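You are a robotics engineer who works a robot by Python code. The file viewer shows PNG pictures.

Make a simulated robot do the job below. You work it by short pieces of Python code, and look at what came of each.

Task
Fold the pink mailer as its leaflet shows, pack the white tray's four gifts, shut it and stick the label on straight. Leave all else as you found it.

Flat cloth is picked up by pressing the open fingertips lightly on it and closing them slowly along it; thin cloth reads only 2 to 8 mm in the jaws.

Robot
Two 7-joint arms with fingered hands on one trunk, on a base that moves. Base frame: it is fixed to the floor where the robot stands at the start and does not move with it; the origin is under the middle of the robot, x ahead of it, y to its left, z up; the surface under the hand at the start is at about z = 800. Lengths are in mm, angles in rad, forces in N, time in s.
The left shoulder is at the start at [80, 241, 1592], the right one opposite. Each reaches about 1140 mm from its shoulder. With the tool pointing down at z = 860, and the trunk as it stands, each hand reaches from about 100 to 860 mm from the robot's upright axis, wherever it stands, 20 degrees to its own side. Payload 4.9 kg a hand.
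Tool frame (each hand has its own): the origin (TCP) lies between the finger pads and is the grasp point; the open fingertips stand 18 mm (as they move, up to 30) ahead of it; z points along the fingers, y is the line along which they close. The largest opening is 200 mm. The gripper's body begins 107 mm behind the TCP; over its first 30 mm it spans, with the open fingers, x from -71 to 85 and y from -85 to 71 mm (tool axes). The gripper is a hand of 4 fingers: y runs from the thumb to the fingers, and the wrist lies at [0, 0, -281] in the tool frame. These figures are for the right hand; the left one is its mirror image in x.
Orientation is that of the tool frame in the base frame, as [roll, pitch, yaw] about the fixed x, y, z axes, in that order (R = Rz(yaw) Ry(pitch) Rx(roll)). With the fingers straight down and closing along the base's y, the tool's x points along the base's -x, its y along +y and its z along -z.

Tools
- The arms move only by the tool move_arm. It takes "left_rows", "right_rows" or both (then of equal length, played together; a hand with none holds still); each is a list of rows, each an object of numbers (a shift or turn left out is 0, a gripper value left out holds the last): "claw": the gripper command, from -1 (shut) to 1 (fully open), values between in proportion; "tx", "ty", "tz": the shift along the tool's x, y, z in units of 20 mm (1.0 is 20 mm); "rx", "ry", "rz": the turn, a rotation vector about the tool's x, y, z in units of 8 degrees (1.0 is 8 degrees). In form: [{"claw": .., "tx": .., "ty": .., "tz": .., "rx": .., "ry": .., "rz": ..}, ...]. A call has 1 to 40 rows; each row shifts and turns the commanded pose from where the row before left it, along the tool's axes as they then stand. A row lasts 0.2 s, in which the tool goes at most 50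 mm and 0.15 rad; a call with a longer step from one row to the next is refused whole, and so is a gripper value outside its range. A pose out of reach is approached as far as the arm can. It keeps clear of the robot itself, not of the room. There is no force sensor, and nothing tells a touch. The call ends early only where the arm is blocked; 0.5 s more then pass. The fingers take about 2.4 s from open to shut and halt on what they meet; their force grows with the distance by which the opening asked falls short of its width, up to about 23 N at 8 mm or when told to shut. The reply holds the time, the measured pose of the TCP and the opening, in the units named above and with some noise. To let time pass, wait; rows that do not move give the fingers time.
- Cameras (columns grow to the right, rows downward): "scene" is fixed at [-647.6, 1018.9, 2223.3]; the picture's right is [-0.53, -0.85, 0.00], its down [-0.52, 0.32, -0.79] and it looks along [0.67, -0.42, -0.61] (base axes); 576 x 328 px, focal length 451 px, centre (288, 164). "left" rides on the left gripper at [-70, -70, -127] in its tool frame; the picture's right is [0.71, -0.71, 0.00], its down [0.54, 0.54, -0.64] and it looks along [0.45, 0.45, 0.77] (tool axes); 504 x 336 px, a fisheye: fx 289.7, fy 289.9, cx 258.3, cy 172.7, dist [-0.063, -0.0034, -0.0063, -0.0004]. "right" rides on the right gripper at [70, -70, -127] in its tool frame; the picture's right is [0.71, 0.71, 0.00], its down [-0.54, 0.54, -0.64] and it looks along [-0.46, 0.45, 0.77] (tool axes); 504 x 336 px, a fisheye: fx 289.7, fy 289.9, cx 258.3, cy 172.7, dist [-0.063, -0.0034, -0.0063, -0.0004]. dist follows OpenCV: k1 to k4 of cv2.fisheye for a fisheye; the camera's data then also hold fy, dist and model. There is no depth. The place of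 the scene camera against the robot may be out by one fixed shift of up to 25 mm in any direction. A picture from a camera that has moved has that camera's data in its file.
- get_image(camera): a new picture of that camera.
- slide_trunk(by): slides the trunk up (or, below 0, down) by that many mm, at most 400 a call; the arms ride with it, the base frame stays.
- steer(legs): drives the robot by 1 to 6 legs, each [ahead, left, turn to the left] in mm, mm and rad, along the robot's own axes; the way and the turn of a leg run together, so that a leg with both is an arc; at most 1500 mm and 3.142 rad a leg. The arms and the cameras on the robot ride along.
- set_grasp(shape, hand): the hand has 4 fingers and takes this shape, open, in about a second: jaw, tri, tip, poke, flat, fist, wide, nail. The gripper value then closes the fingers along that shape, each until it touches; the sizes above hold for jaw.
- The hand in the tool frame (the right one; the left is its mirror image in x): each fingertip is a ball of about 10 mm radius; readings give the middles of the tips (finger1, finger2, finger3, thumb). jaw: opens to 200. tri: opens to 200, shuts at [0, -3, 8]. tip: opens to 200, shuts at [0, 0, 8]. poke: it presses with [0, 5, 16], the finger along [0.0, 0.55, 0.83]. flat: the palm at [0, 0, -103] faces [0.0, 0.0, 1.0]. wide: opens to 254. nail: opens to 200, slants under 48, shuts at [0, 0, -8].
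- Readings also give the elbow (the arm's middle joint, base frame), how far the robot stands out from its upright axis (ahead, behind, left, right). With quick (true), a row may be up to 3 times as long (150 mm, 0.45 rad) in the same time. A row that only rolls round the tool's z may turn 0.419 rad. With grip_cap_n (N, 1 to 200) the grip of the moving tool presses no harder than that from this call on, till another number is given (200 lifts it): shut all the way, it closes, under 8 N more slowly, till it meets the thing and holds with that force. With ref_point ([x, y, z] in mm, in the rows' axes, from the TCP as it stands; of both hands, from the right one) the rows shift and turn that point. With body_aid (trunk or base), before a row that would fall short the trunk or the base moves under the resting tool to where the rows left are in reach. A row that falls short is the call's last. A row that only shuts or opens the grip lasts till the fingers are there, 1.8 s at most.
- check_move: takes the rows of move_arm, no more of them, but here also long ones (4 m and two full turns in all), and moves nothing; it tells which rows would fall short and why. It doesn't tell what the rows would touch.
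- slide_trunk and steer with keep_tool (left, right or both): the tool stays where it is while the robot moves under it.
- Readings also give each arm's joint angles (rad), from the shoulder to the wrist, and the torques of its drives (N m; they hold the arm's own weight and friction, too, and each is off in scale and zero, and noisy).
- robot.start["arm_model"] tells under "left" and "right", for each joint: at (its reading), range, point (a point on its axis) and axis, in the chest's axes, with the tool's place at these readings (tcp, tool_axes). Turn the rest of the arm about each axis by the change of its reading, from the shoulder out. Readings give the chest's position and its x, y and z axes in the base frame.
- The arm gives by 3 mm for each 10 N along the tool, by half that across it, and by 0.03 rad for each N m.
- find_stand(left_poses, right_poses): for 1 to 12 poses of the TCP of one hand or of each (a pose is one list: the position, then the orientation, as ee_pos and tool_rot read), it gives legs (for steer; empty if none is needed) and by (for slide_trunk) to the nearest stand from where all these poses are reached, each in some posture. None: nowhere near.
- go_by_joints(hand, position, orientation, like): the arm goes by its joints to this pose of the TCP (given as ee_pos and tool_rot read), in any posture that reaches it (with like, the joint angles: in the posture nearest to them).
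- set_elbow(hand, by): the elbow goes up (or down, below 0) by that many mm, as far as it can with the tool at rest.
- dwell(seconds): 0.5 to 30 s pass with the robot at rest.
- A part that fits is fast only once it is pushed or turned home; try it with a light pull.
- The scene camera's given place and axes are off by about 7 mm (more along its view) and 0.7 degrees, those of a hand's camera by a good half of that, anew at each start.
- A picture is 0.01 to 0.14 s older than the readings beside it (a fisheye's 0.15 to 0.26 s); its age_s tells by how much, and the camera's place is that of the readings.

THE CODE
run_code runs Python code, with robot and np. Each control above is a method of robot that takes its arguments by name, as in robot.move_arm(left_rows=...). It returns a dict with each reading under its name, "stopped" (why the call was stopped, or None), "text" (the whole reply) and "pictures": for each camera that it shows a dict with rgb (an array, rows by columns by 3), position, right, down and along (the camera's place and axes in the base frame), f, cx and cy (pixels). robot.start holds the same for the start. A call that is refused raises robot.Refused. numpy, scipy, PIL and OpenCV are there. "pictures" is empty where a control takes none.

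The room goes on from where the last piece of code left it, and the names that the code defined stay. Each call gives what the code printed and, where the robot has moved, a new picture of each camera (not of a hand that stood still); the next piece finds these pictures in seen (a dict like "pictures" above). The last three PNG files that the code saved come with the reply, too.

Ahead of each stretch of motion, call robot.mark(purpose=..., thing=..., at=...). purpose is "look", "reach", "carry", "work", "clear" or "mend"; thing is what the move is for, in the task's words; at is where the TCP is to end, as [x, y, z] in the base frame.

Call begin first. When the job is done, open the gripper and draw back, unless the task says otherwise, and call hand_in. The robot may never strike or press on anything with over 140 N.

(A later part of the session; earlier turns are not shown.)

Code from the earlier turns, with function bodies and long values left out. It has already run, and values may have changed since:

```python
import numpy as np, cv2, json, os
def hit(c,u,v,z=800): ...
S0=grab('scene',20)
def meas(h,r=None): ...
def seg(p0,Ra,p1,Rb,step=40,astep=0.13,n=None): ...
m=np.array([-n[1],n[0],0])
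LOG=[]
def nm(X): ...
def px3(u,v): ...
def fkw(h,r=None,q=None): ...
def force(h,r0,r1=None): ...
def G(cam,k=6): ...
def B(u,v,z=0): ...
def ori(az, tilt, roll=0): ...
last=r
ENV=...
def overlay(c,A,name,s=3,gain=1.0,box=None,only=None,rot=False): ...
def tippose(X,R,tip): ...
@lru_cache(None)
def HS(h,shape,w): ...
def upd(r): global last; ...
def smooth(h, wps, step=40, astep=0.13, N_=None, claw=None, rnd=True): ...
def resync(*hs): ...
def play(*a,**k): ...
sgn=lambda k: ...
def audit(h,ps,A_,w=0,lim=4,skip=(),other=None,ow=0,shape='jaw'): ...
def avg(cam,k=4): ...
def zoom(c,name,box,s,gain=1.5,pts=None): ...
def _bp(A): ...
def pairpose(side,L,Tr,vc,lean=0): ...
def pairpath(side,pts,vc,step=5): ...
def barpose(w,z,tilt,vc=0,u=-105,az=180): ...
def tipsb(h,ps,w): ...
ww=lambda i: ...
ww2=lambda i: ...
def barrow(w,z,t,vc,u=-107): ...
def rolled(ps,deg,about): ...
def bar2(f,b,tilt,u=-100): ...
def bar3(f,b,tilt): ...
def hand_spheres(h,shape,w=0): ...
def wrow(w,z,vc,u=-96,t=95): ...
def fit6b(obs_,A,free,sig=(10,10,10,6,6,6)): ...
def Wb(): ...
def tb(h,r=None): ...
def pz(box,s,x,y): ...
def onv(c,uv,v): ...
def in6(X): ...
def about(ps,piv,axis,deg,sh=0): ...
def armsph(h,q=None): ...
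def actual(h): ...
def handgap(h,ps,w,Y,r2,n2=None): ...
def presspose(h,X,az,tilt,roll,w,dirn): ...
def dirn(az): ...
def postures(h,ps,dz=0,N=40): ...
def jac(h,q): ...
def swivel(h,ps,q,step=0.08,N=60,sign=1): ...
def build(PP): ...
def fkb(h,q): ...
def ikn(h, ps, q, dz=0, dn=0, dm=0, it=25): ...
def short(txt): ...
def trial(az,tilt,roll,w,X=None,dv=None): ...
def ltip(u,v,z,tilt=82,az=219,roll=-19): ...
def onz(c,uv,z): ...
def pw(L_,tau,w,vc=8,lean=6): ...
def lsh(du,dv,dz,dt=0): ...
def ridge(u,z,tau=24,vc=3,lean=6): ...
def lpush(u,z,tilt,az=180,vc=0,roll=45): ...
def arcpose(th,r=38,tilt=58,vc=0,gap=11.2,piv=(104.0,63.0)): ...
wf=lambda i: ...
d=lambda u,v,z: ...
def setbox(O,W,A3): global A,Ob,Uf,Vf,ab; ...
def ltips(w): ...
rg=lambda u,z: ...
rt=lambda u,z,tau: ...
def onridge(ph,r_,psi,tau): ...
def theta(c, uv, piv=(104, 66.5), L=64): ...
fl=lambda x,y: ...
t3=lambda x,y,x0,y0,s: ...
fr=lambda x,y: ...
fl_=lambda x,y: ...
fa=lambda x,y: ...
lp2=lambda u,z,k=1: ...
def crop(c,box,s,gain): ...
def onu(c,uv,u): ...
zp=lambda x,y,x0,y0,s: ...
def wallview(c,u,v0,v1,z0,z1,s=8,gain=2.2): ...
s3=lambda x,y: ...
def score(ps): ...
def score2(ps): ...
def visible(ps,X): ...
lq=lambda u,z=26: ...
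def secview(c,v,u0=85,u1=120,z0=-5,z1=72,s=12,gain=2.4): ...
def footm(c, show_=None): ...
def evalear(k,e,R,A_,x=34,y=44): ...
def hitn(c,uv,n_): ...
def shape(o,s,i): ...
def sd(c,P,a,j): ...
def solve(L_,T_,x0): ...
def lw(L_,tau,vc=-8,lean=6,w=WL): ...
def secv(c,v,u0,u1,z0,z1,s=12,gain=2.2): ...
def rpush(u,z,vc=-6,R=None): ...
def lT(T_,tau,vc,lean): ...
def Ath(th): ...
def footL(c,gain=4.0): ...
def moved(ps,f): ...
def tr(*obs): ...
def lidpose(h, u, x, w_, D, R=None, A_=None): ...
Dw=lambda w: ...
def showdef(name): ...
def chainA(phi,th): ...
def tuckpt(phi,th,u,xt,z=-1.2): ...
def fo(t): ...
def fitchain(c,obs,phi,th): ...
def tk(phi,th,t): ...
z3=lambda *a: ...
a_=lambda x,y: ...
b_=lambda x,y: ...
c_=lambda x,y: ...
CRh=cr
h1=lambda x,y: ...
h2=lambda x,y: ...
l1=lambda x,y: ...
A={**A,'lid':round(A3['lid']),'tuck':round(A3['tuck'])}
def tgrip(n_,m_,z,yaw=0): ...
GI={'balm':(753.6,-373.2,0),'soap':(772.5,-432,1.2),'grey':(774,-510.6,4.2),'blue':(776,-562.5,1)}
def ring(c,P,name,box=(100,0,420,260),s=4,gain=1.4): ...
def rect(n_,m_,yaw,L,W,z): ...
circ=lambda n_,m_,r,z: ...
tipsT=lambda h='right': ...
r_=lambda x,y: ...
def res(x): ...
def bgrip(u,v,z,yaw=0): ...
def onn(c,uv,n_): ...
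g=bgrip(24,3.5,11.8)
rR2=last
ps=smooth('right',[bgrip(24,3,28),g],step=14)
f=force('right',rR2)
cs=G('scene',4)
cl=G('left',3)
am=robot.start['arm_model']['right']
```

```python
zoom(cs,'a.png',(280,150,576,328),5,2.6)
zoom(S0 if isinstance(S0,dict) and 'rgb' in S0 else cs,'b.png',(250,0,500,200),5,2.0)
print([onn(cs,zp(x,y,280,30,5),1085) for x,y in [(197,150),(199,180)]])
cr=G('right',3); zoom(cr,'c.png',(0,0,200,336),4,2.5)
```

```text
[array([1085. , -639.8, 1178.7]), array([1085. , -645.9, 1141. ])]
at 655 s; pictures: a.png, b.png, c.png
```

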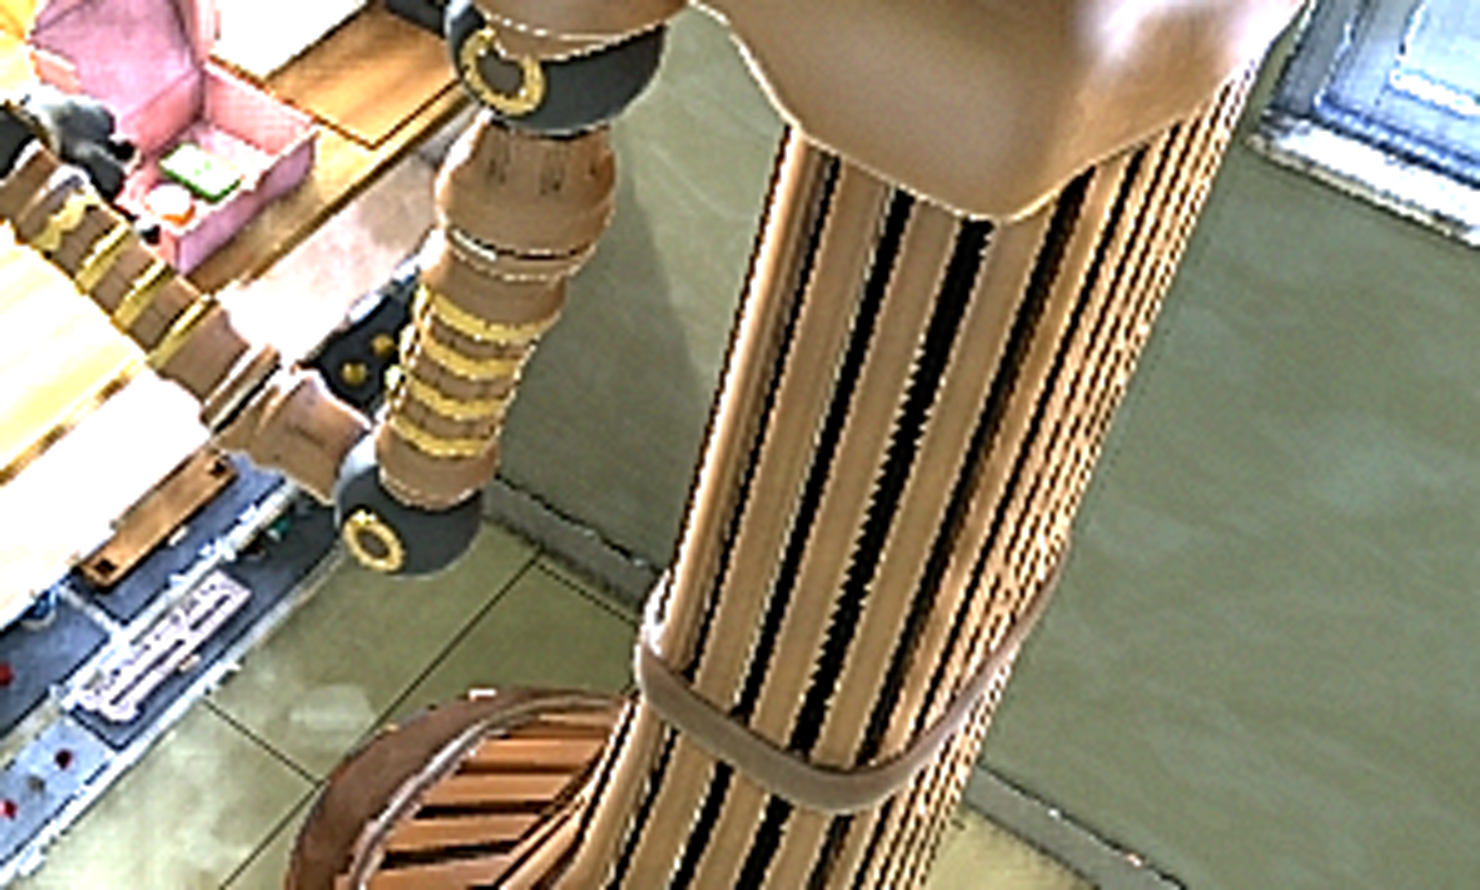

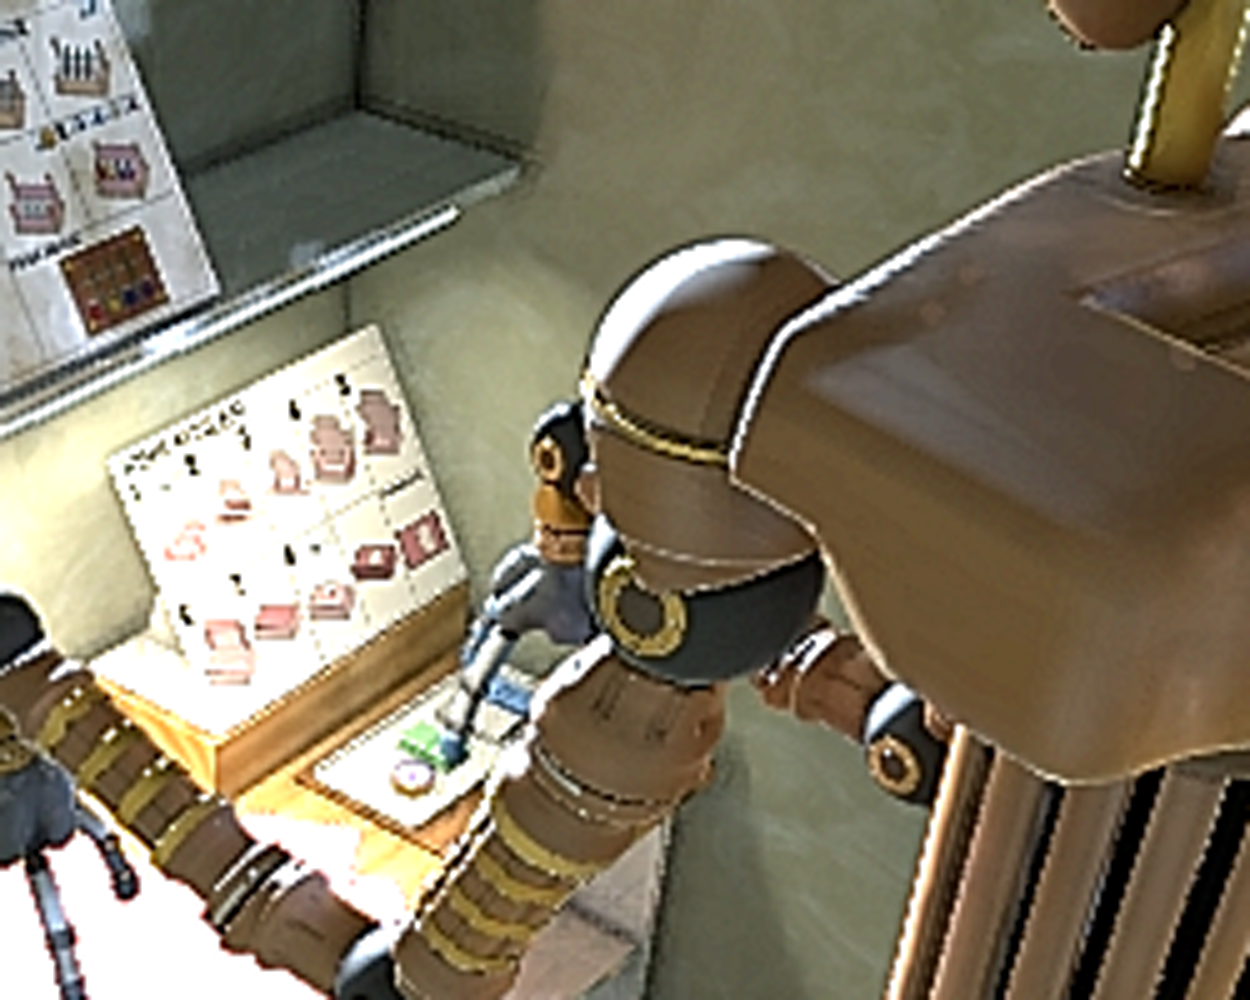

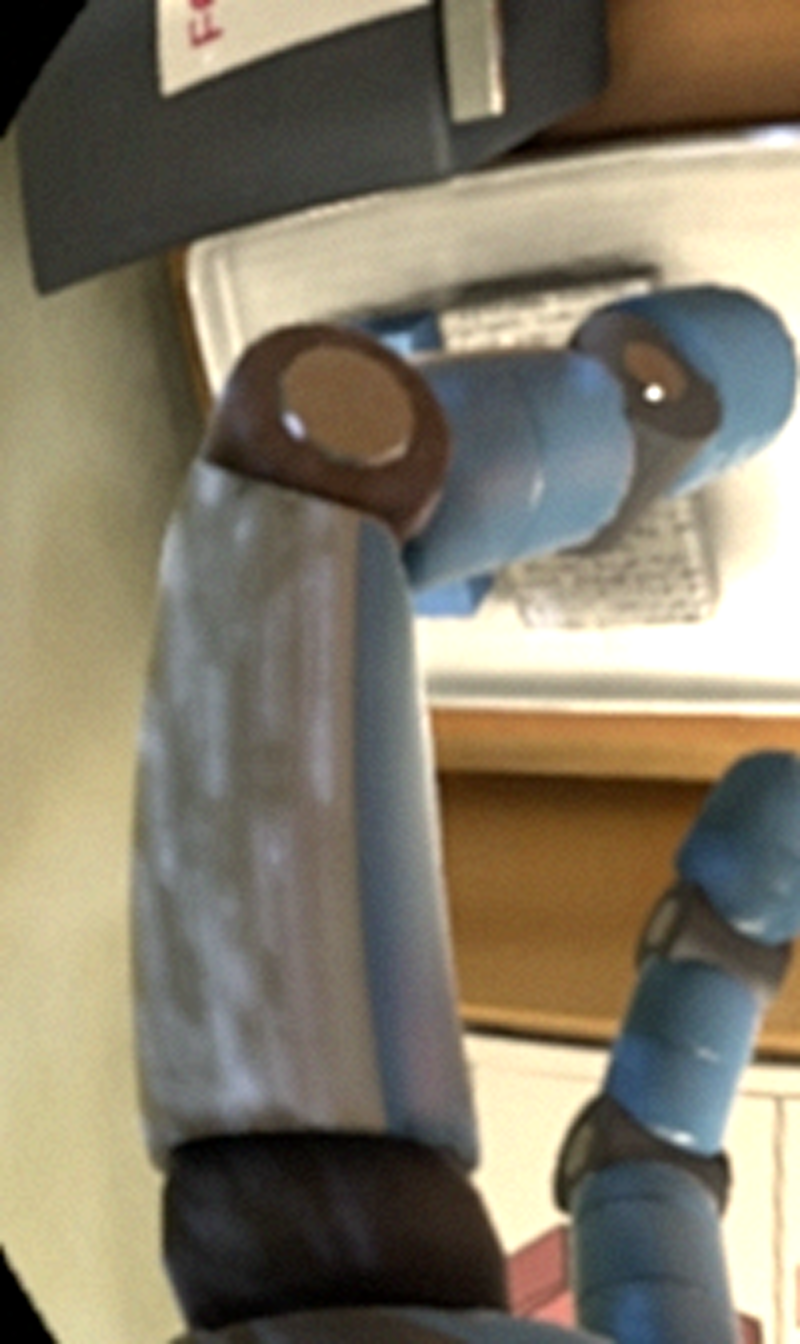

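```python
print([nm(hit(cs,*zp(x,y,280,150,5),0)).tolist() for x,y in [(490,522),(630,600),(970,800),(1110,885)]])
for z in (70,90): print([nm(hit(cs,*zp(x,y,280,150,5),z)).tolist() for x,y in [(500,478),(660,572),(985,765),(1170,878)]])
print('stands out right -> m',nm(np.array([66,-44.7,0]))[1]-621)
P,names=HS('right','jaw',70); g=tgrip(776,-562.5,825,1); X=g[0]+P[:,:3]@g[1].T; mm=X@m-P[:,3]
print({k:round(min(mm[i] for i in range(len(mm)) if names[i]==k)) for k in dict.fromkeys(names)})
```

```text
[[548.6, -662.5, 0.0], [349.9, -675.7, 0.0], [-86.0, -690.7, 0.0], [-246.8, -693.0, 0.0]]
[[552.1, -675.2, 70.0], [323.7, -680.5, 70.0], [-86.7, -687.4, 70.0], [-293.9, -687.1, 70.0]]
[[543.6, -658.2, 90.0], [317.3, -663.5, 90.0], [-89.3, -670.3, 90.0], [-294.5, -670.0, 90.0]]
stands out right -> m -681.3
{'f1p': -535, 'f1m': -533, 'f1d': -539, 'f1tip': -541, 'f2p': -534, 'f2m': -531, 'f2d': -538, 'f2tip': -540, 'f3p': -629, 'f3m': -626, 'f3d': -613, 'f3tip': -604, 'thp': -631, 'thm': -628, 'thd': -615, 'thtip': -605, 'palm': -632, 'wrist': -618, 'cam': -584}
at 655 s; pictures: none, as the robot has not moved
```

```python
ENV['rwall']=([-500,-900,0],[1200,-660,2500])
robot.mark(purpose='mend',thing='right elbow away from the side wall',at=meas('right')[0].tolist())
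r=robot.set_elbow(hand='right',by=-125); upd(r); resync('right')
print(r['text'].split('\n')[-1]); print(nm(np.array(r['right_elbow'])),r['right_joint angles'],r['stands out'],nm(meas('right')[0]))
```

```text
chest axes: [[0.9682, 0.2502, -0.0038], [-0.2502, 0.9682, 0.0003], [0.0038, 0.0006, 1.0]]
[ 360.8 -450.2 1083.2] [0.661, 0.581, -0.723, 1.513, 0.407, -1.946, -0.709] [792.0, 300.0, 348.0, 460.0] [ 761.1 -417.6  909.9]
at 657 s; pictures: scene
```

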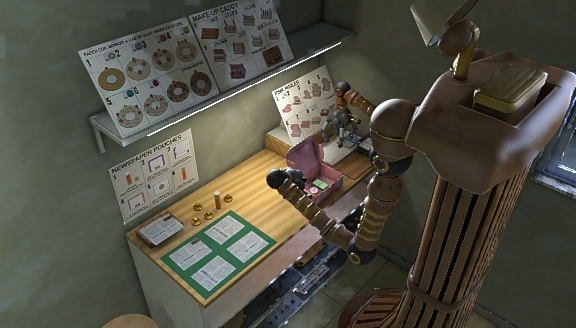

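```python
ps=smooth('right',[tgrip(772,-470,880,3.5),tgrip(774,-500,856,4.2)],step=25)
b=audit('right',ps,A,88,lim=6)
if not b:
    robot.mark(purpose='reach',thing='wrapped gift in the white tray',at=tgrip(774,-500,836,4.2)[0].tolist())
    play(right=ps); print(nm(np.array(last['right_elbow'])),last['stands out'])
    cr=G('right',5); ring(cr,rect(*GI['grey'],83,47,828)+rect(*GI['blue'],75,35,829),'a.png'); print(tipsT())
```

```text
>> right joints allow a turn about the tool's z of: [4.363, -2.443]
left [609.1 186.1 936.2] err [1.  0.2 2.2] [ 0.2 -0.2 -0.1] w 0.0 jaw q [ 0.04  0.02  0.06  1.99  0.83 -1.72 -0.61]
right [ 878.1 -283.2  863.6] err [ 1.1 -0.6 -0.4] [-0.4 -0.  -0.2] w 88.5 jaw q [ 0.73  0.62 -0.72  1.33  0.39 -1.8  -0.88]
t 658.2 stopped None
[ 359.8 -472.2 1087.7] [807.0, 300.0, 348.0, 519.0]
[[ 735.5 -466.1  855.2]
 [ 810.  -460.7  855.3]
 [ 815.8 -536.3  855.9]
 [ 738.8 -542.   856.5]]
at 658 s; pictures: scene, right, a.png
```

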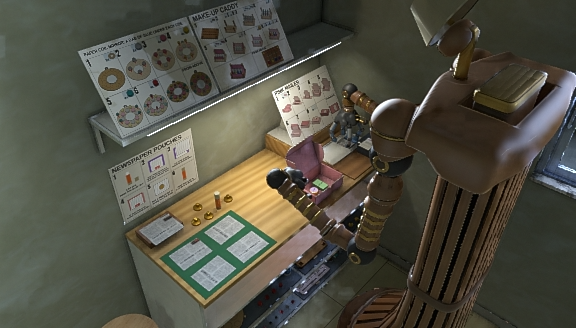

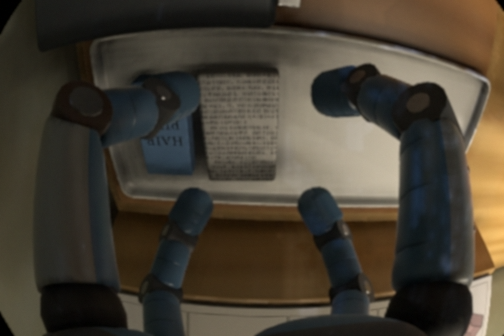

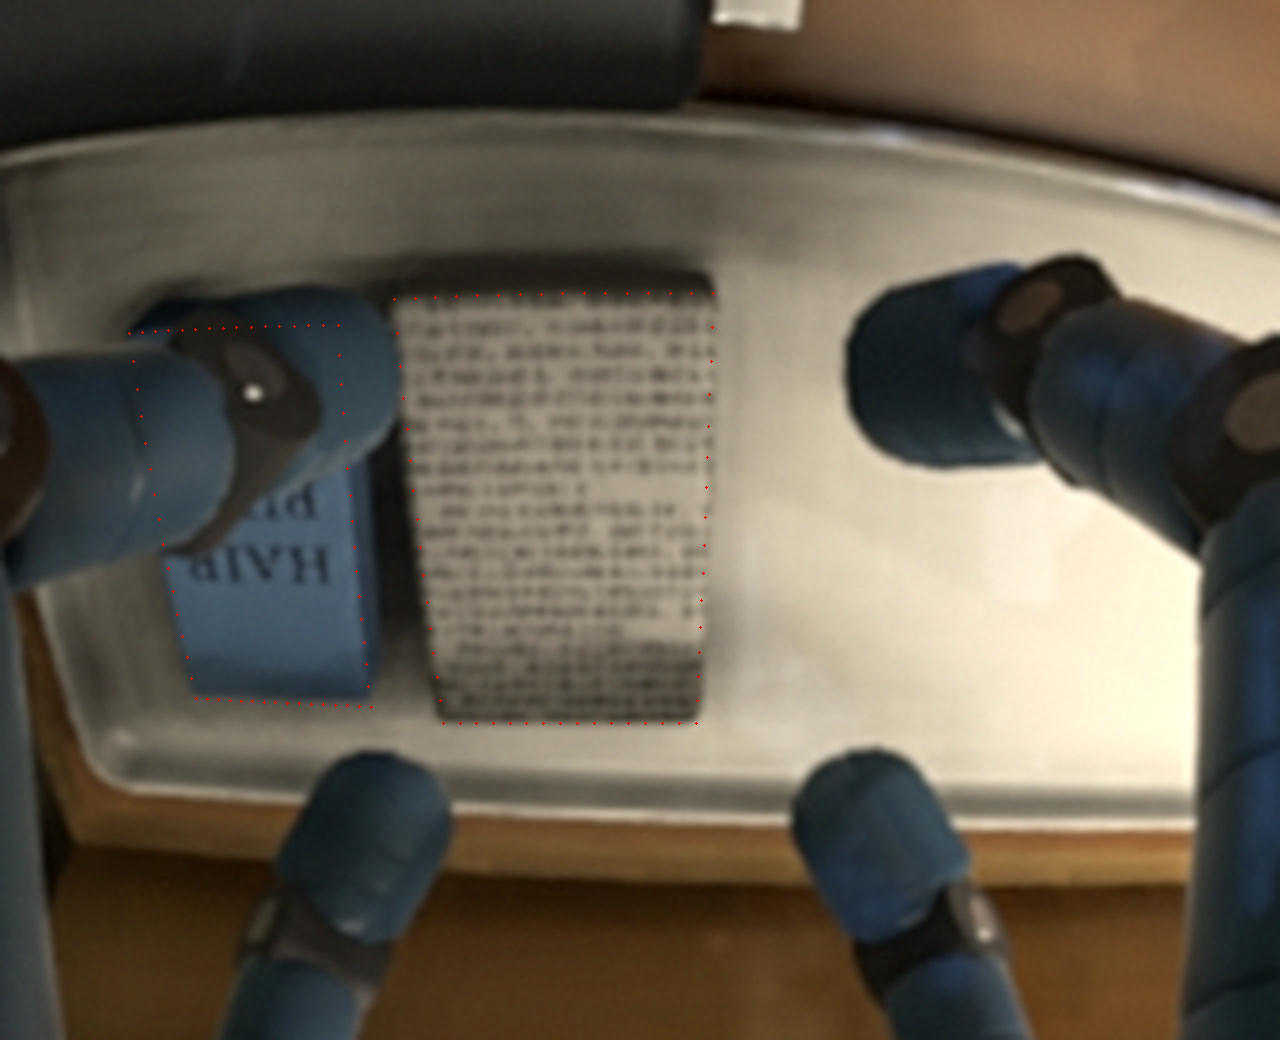

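```python
rR2=last
g1=tgrip(773,-497.2,835.6,4.2); g2=tgrip(771.6,-477,835.6,4.2)
robot.mark(purpose='work',thing='wrapped gift (slide it clear of the hair-pin box)',at=g2[0].tolist())
play(right=smooth('right',[tgrip(773,-497.4,843,4.2),g1],step=8),quiet=True); f=force('right',rR2); t=tipsT(); print(t,f)
play(right=seg(*g1,*g2,n=3)); print(tipsT(),force('right',rR2))
cr=G('right',5); ring(cr,rect(772.6,-490.6,4.2,83,47,828)+rect(*GI['blue'],75,35,829),'a.png')
```

```text
>> right joints allow a turn about the tool's z of: [4.189, -2.443]
[[ 734.2 -463.7  837. ]
 [ 808.7 -458.2  837.4]
 [ 814.5 -533.8  838.3]
 [ 737.6 -539.6  838.6]] [ 1.4 -0.2  2.1]
  >> right joints allow a turn about the tool's z of: [4.189, -2.443]
left [609.  186.2 936.3] err [0.9 0.3 2.3] [ 0.2 -0.2 -0.1] w 0.0 jaw q [ 0.04  0.02  0.06  1.99  0.83 -1.72 -0.61]
right [ 870.  -262.7  845.4] err [ 1.2 -1.7  1.8] [-0.8 -0.6 -0.3] w 88.7 jaw q [ 0.71  0.58 -0.73  1.34  0.37 -1.77 -0.85]
t 660.1 stopped None
[[ 731.6 -443.9  836.4]
 [ 807.6 -438.9  837. ]
 [ 813.3 -514.5  838.4]
 [ 736.3 -520.1  838.4]] [ 2.7 -1.4  3.8]
at 660 s; pictures: scene, right, a.png
```

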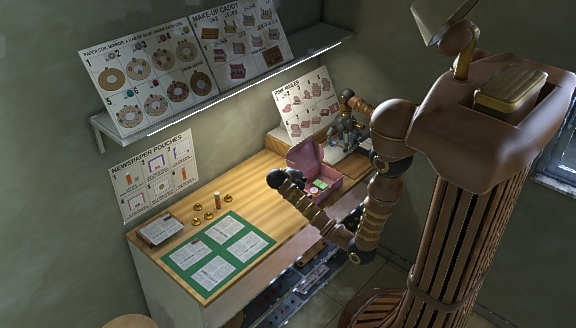

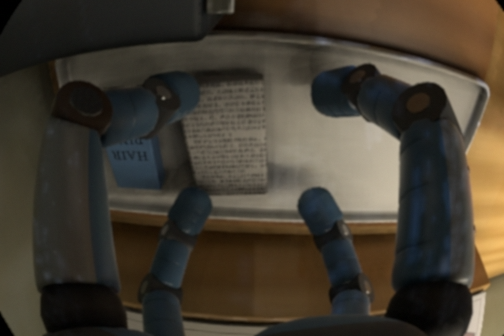

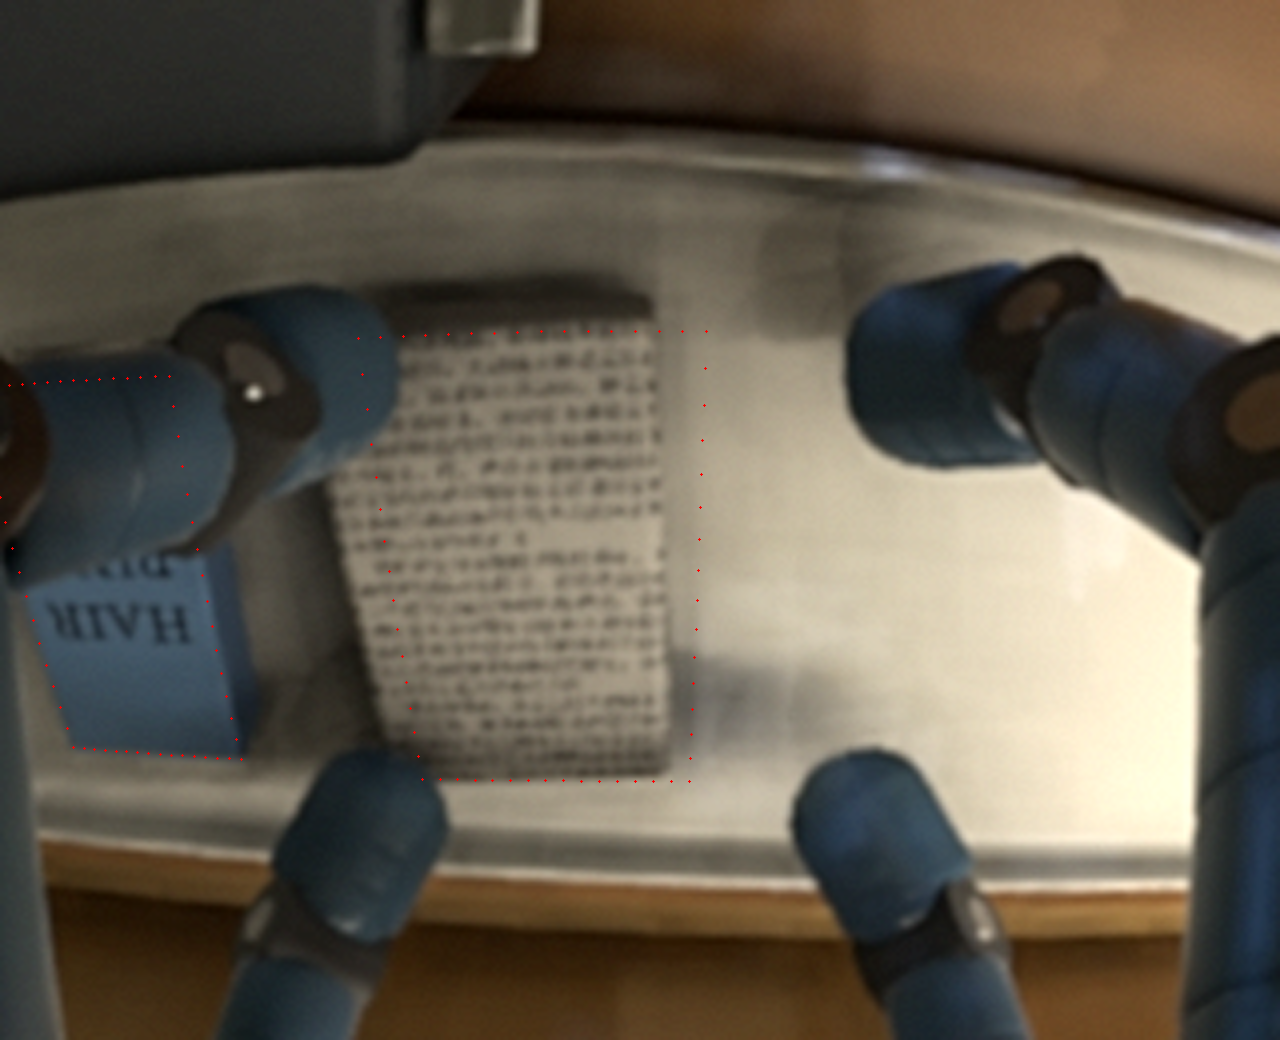

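```python
H=lambda x,y,z=828.5:nm(hit(cr,*zp(x,y,100,0,4),z))[:2]
for k,p in dict(FL=(655,318),BL=(669,775),R1=(328,490),R2=(386,748),Fm=(450,323),bl1=(203,560),bl2=(238,757),blb=(257,690)).items(): print(k,H(*p),H(*p,815) if k=='blb' else '')
```

```text
FL [ 727.8 -477.2] 
BL [ 810.5 -467.9] 
R1 [ 757.1 -522.8] 
R2 [ 808.2 -517. ] 
Fm [ 730.1 -504.3] 
bl1 [ 770.5 -544.7] 
bl2 [ 813.1 -545.1] 
blb [ 796.8 -539. ] [ 808.6 -544.2]
at 660 s; pictures: none, as the robot has not moved
```

```python
g3=tgrip(770.6,-468.5,834.2,4.2)
robot.mark(purpose='work',thing='wrapped gift (slide it clear of the hair-pin box)',at=g3[0].tolist())
play(right=seg(*g2,*g3,n=2)); print(tipsT(),force('right',rR2))
cr=G('right',5); ring(cr,rect(771,-488.7,6.4,83,48.6,828.5)+rect(*GI['blue'],75,35,829),'a.png')
```

```text
>> right joints allow a turn about the tool's z of: [4.189, -2.443]
left [608.9 186.3 936.2] err [0.8 0.4 2.2] [ 0.2 -0.2 -0.1] w 0.0 jaw q [ 0.04  0.02  0.06  1.99  0.83 -1.72 -0.61]
right [ 865.4 -254.6  844.5] err [-0.2 -1.5  2.3] [-0.9 -0.7  0.1] w 88.6 jaw q [ 0.7   0.58 -0.73  1.35  0.36 -1.78 -0.85]
t 661.0 stopped None
[[ 730.  -436.1  835.5]
 [ 805.  -429.6  836.1]
 [ 811.2 -505.2  837.6]
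 [ 734.2 -511.4  837.5]] [ 0.9 -2.2  7.5]
at 661 s; pictures: scene, right, a.png
```

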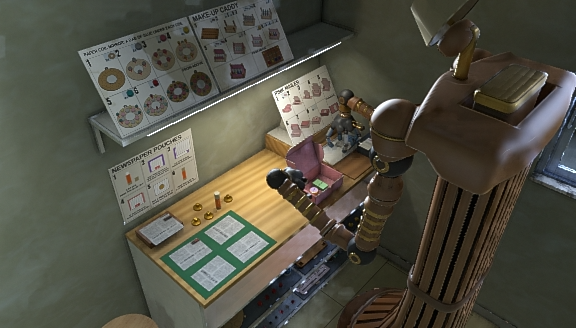

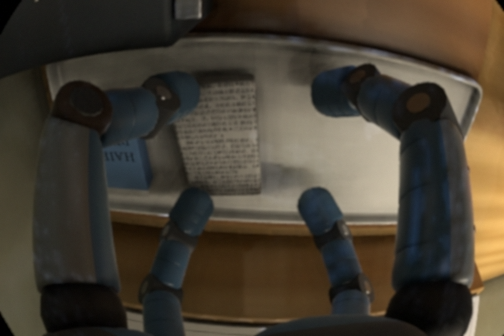

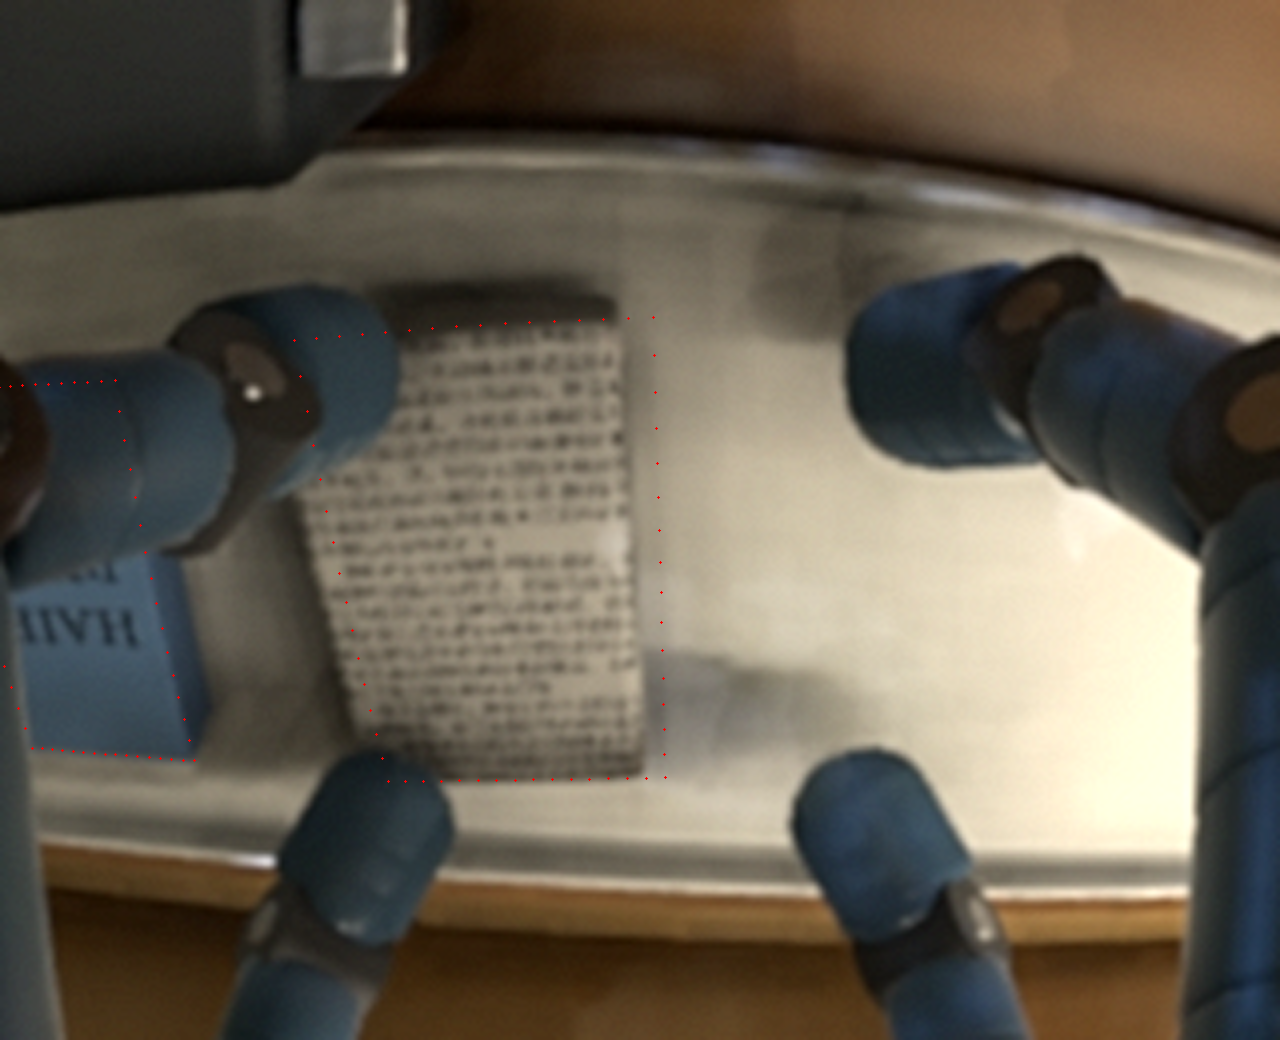

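```python
print(H(620,322),H(645,775),H(303,510),H(358,745))
g=tgrip(771,-492.6,825.6,6.8)
ps=smooth('right',[tgrip(770.6,-469,842,4.4),tgrip(770.8,-484,844,6),tgrip(771,-492.6,839,6.8),g],step=9)
robot.mark(purpose='reach',thing='wrapped gift in the white tray',at=g[0].tolist())
play(right=ps); t=tipsT(); print(t,t.mean(0),force('right',rR2))
cr=G('right',4); ring(cr,rect(771.3,-492.8,6.8,83,48.6,828.5)+rect(*GI['blue'],75,35,829),'a.png')
```

```text
[ 728.  -473.5] [ 809.2 -463.5] [ 759.9 -518.1] [ 806.6 -513. ]
  >> right joints allow a turn about the tool's z of: [4.363, -2.443]
left [609.2 186.1 936.3] err [1.1 0.2 2.3] [ 0.2 -0.2 -0.1] w 0.0 jaw q [ 0.04  0.02  0.06  1.99  0.83 -1.72 -0.61]
right [ 872.2 -277.2  834.1] err [-0.  -0.9  0.5] [-0.4  0.2 -0.3] w 88.3 jaw q [ 0.72  0.6  -0.72  1.29  0.38 -1.75 -0.92]
t 662.6 stopped None
[[ 729.3 -461.1  826. ]
 [ 804.  -451.8  825.8]
 [ 811.7 -526.7  826.1]
 [ 736.5 -536.2  827. ]] [ 770.375 -493.95   826.225] [ 0.9 -0.1 -0.6]
at 663 s; pictures: scene, right, a.png
```

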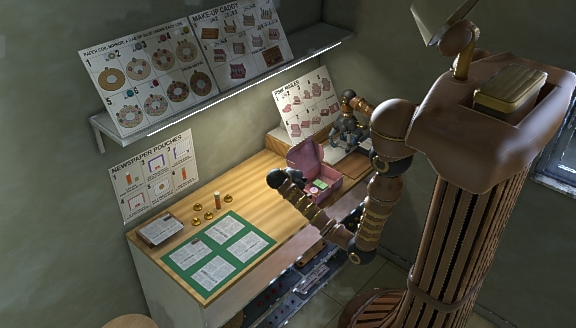

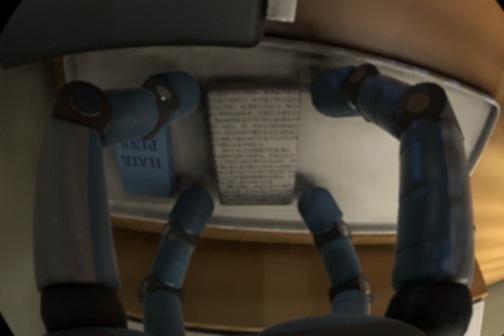

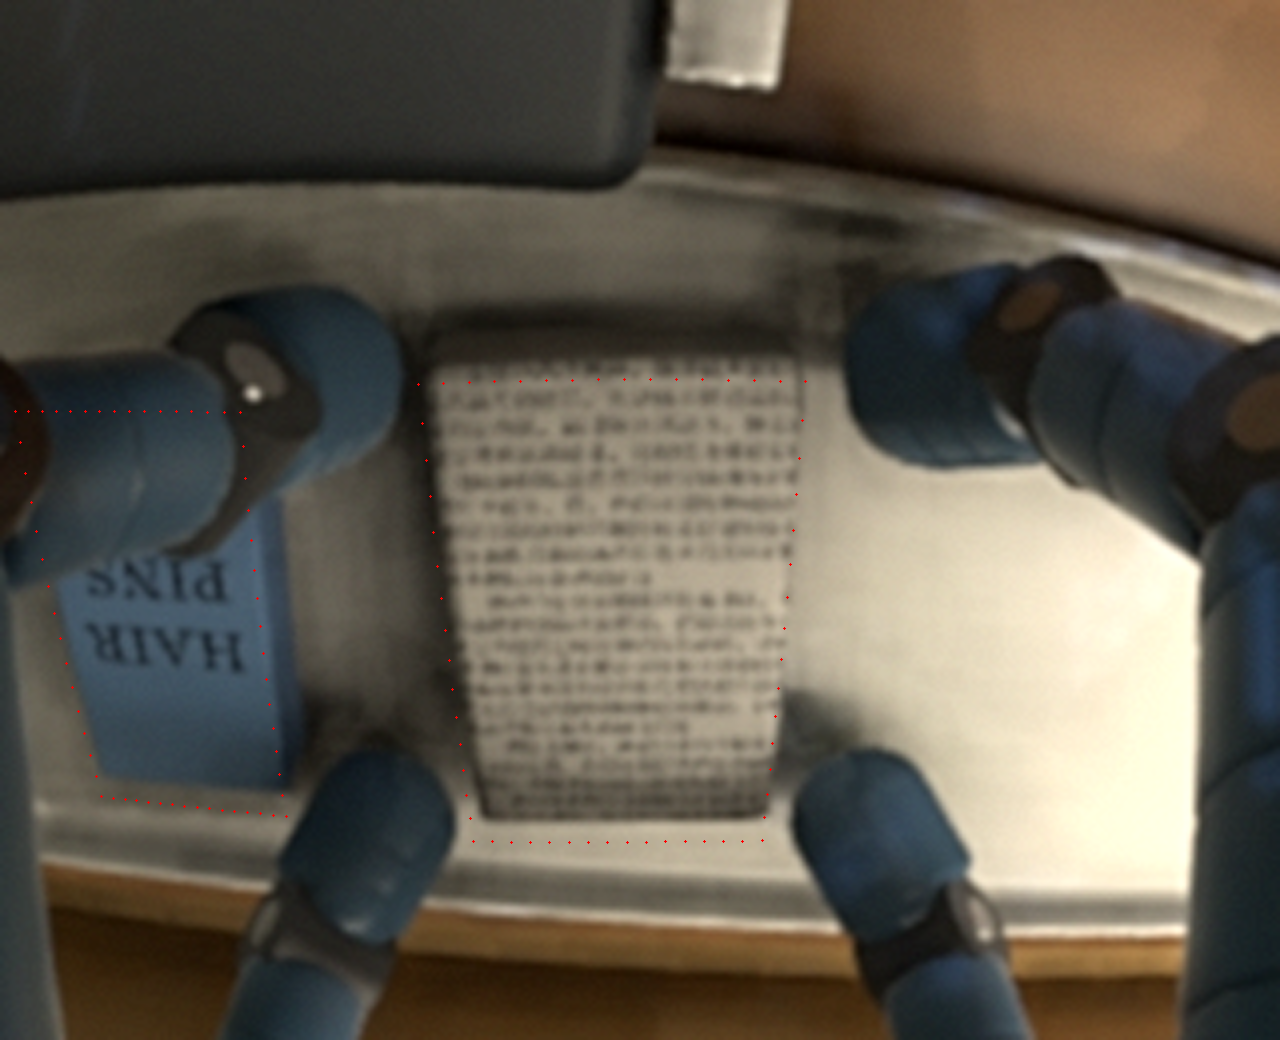

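```python
g=tgrip(769.8,-492.2,822.8,6.8)
play(right=[g,(g[0],g[1],62/100-1)],grip_cap_n=10); t=tipsT(); print(t,t.mean(0),force('right',rR2))
cr=G('right',4); ring(cr,rect(*t.mean(0)[:2],6.8,83,48.6,826.5),'a.png')
```

```text
>> right joints allow a turn about the tool's z of: [4.363, -2.443]
left [609.2 186.  936.3] err [1.1 0.1 2.3] [ 0.2 -0.2 -0.1] w 0.0 jaw q [ 0.04  0.02  0.06  1.99  0.83 -1.72 -0.61]
right [ 870.4 -276.9  831.8] err [-0.6 -0.7  1. ] [-0.4  0.2 -0.3] w 74.9 jaw q [ 0.72  0.59 -0.72  1.3   0.38 -1.74 -0.92]
t 663.8 stopped None
[[ 738.5 -465.9  825.8]
 [ 793.8 -458.4  825.3]
 [ 800.2 -520.   825.6]
 [ 741.  -528.1  825.2]] [ 768.375 -493.1    825.475] [ 1.  -0.6  0.1]
at 664 s; pictures: scene, right, a.png
```

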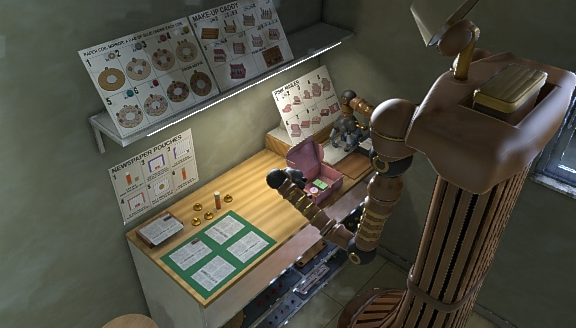

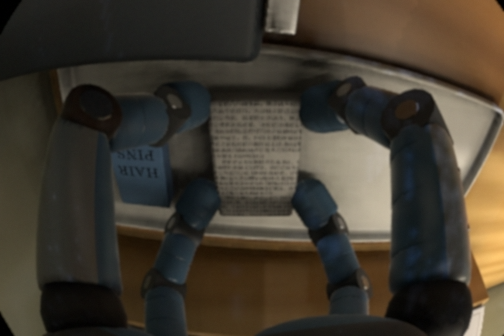

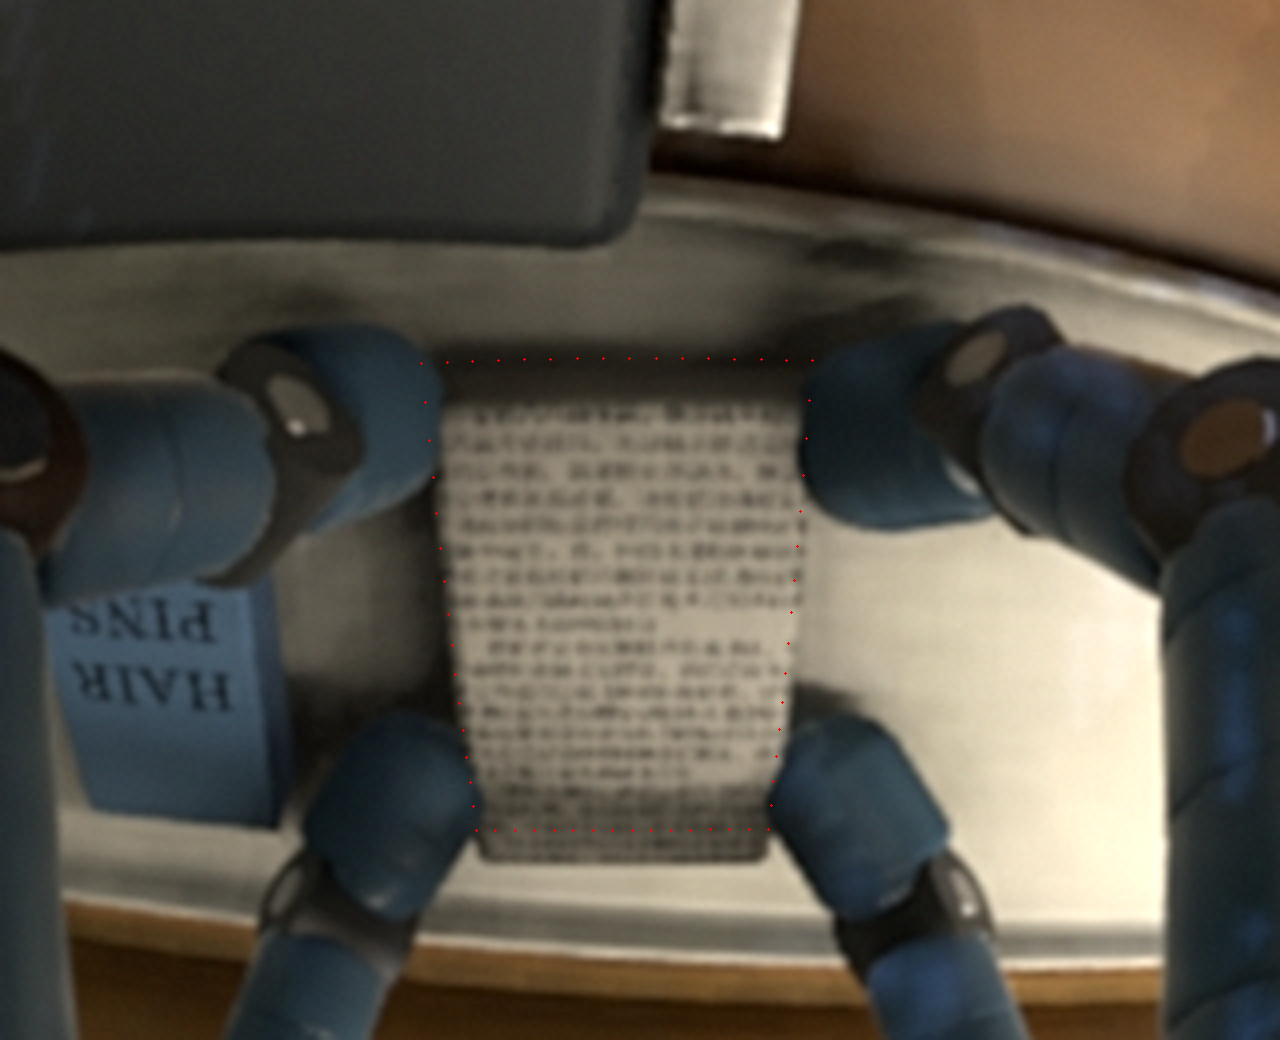

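```python
CRgr=cr
robot.mark(purpose='carry',thing='wrapped gift into the mailer',at=bgrip(23,2,28)[0].tolist())
play(right=smooth('right',[tgrip(770,-491,832,6.8),tgrip(771,-484,850,6.3)],step=10)); print(tipsT())
cr=G('right',4); ring(cr,rect(*tipsT().mean(0)[:2],6.3,83,48.6,tipsT().mean(0)[2]+2),'a.png')
```

```text
>> right joints allow a turn about the tool's z of: [4.363, -2.443]
left [609.4 185.2 935.1] err [ 1.3 -0.7  1.1] [ 0.2 -0.2 -0.1] w 0.0 jaw q [ 0.04  0.02  0.06  1.99  0.83 -1.72 -0.61]
right [ 870.1 -268.8  858.8] err [ 0.1 -0.8  0.8] [-0.4  0.2  0.2] w 75.0 jaw q [ 0.71  0.6  -0.72  1.35  0.38 -1.8  -0.9 ]
t 665.0 stopped None
[[ 738.8 -458.6  852.3]
 [ 795.3 -449.4  851.7]
 [ 802.  -512.1  852.6]
 [ 742.8 -520.2  852.2]]
at 665 s; pictures: scene, right, a.png
```

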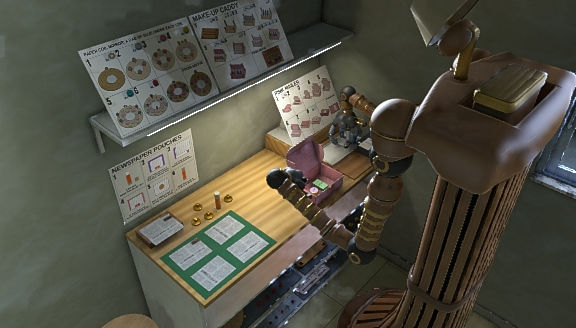

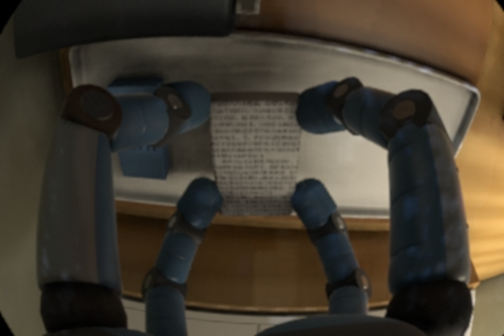

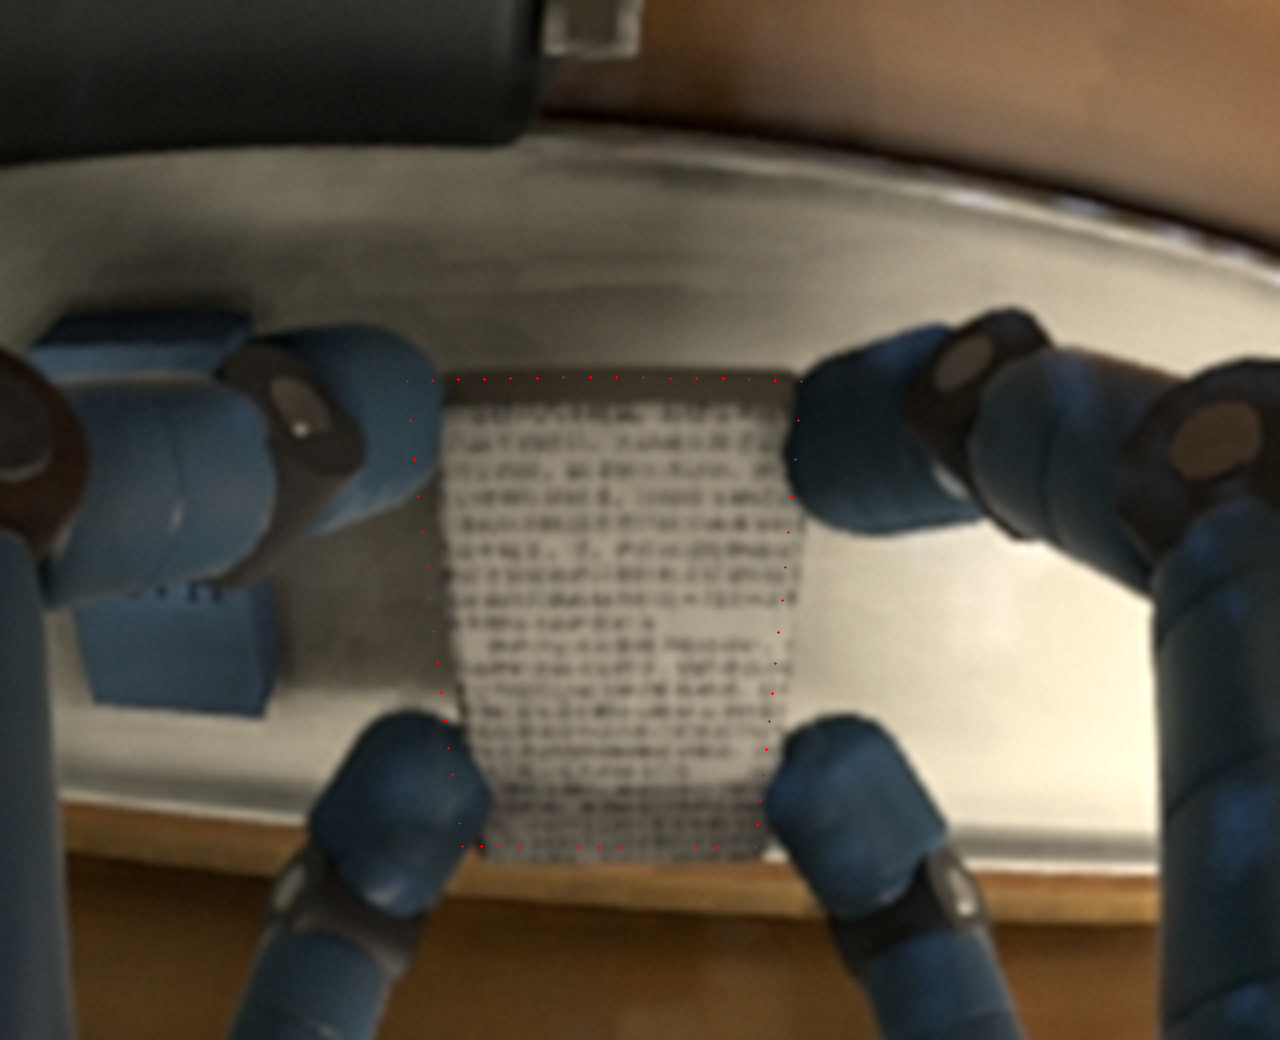

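```python
def btilt(u,v,z,t): return tippose(B(u,v,z),ori(-90,t,45),[0,0,8])
g=bgrip(23,1.5,27.5)
wps=[tgrip(765,-440,880,4.5),btilt(222,78,96,6),btilt(160,-18,102,10),btilt(90,-22,104,12),btilt(38,-14,98,11),btilt(22,-3,76,6),btilt(22,1,50,1),bgrip(23,1.5,36)]
ps=smooth('right',wps,step=32)+[g]
b=audit('right',ps,A,72,lim=4,skip=('tray',),other=[meas('left')],ow=0)
if not b:
    play(right=ps); print(tb('right'),nm(np.array(last['right_elbow'])))
    cr=G('right',3); overlay(cr,A,'a.png',2,1.4); cl=G('left',3); zoom(cl,'b.png',(130,0,330,130),6,1.3)
```

```text
>> right joints allow a turn about the tool's z of: [3.491, -3.491]
left [607.2 186.1 934.8] err [-0.9  0.2  0.8] [ 0.2 -0.1 -0.2] w 0.0 jaw q [ 0.04  0.02  0.06  1.99  0.83 -1.72 -0.61]
right [670.7  17.3 840. ] err [-1.4  0.4  1.5] [-0.4  0.  -0.1] w 75.3 jaw q [ 0.42  0.31 -0.88  1.72  0.25 -1.92 -0.3 ]
t 668.7 stopped None
[[ -7.5 -28.5  30.4]
 [ -8.3  30.5  29.9]
 [ 53.   29.1  31.2]
 [ 54.1 -31.6  30.4]] [ 291.2 -341.3 1019.1]
at 669 s; pictures: scene, right, a.png, b.png
```

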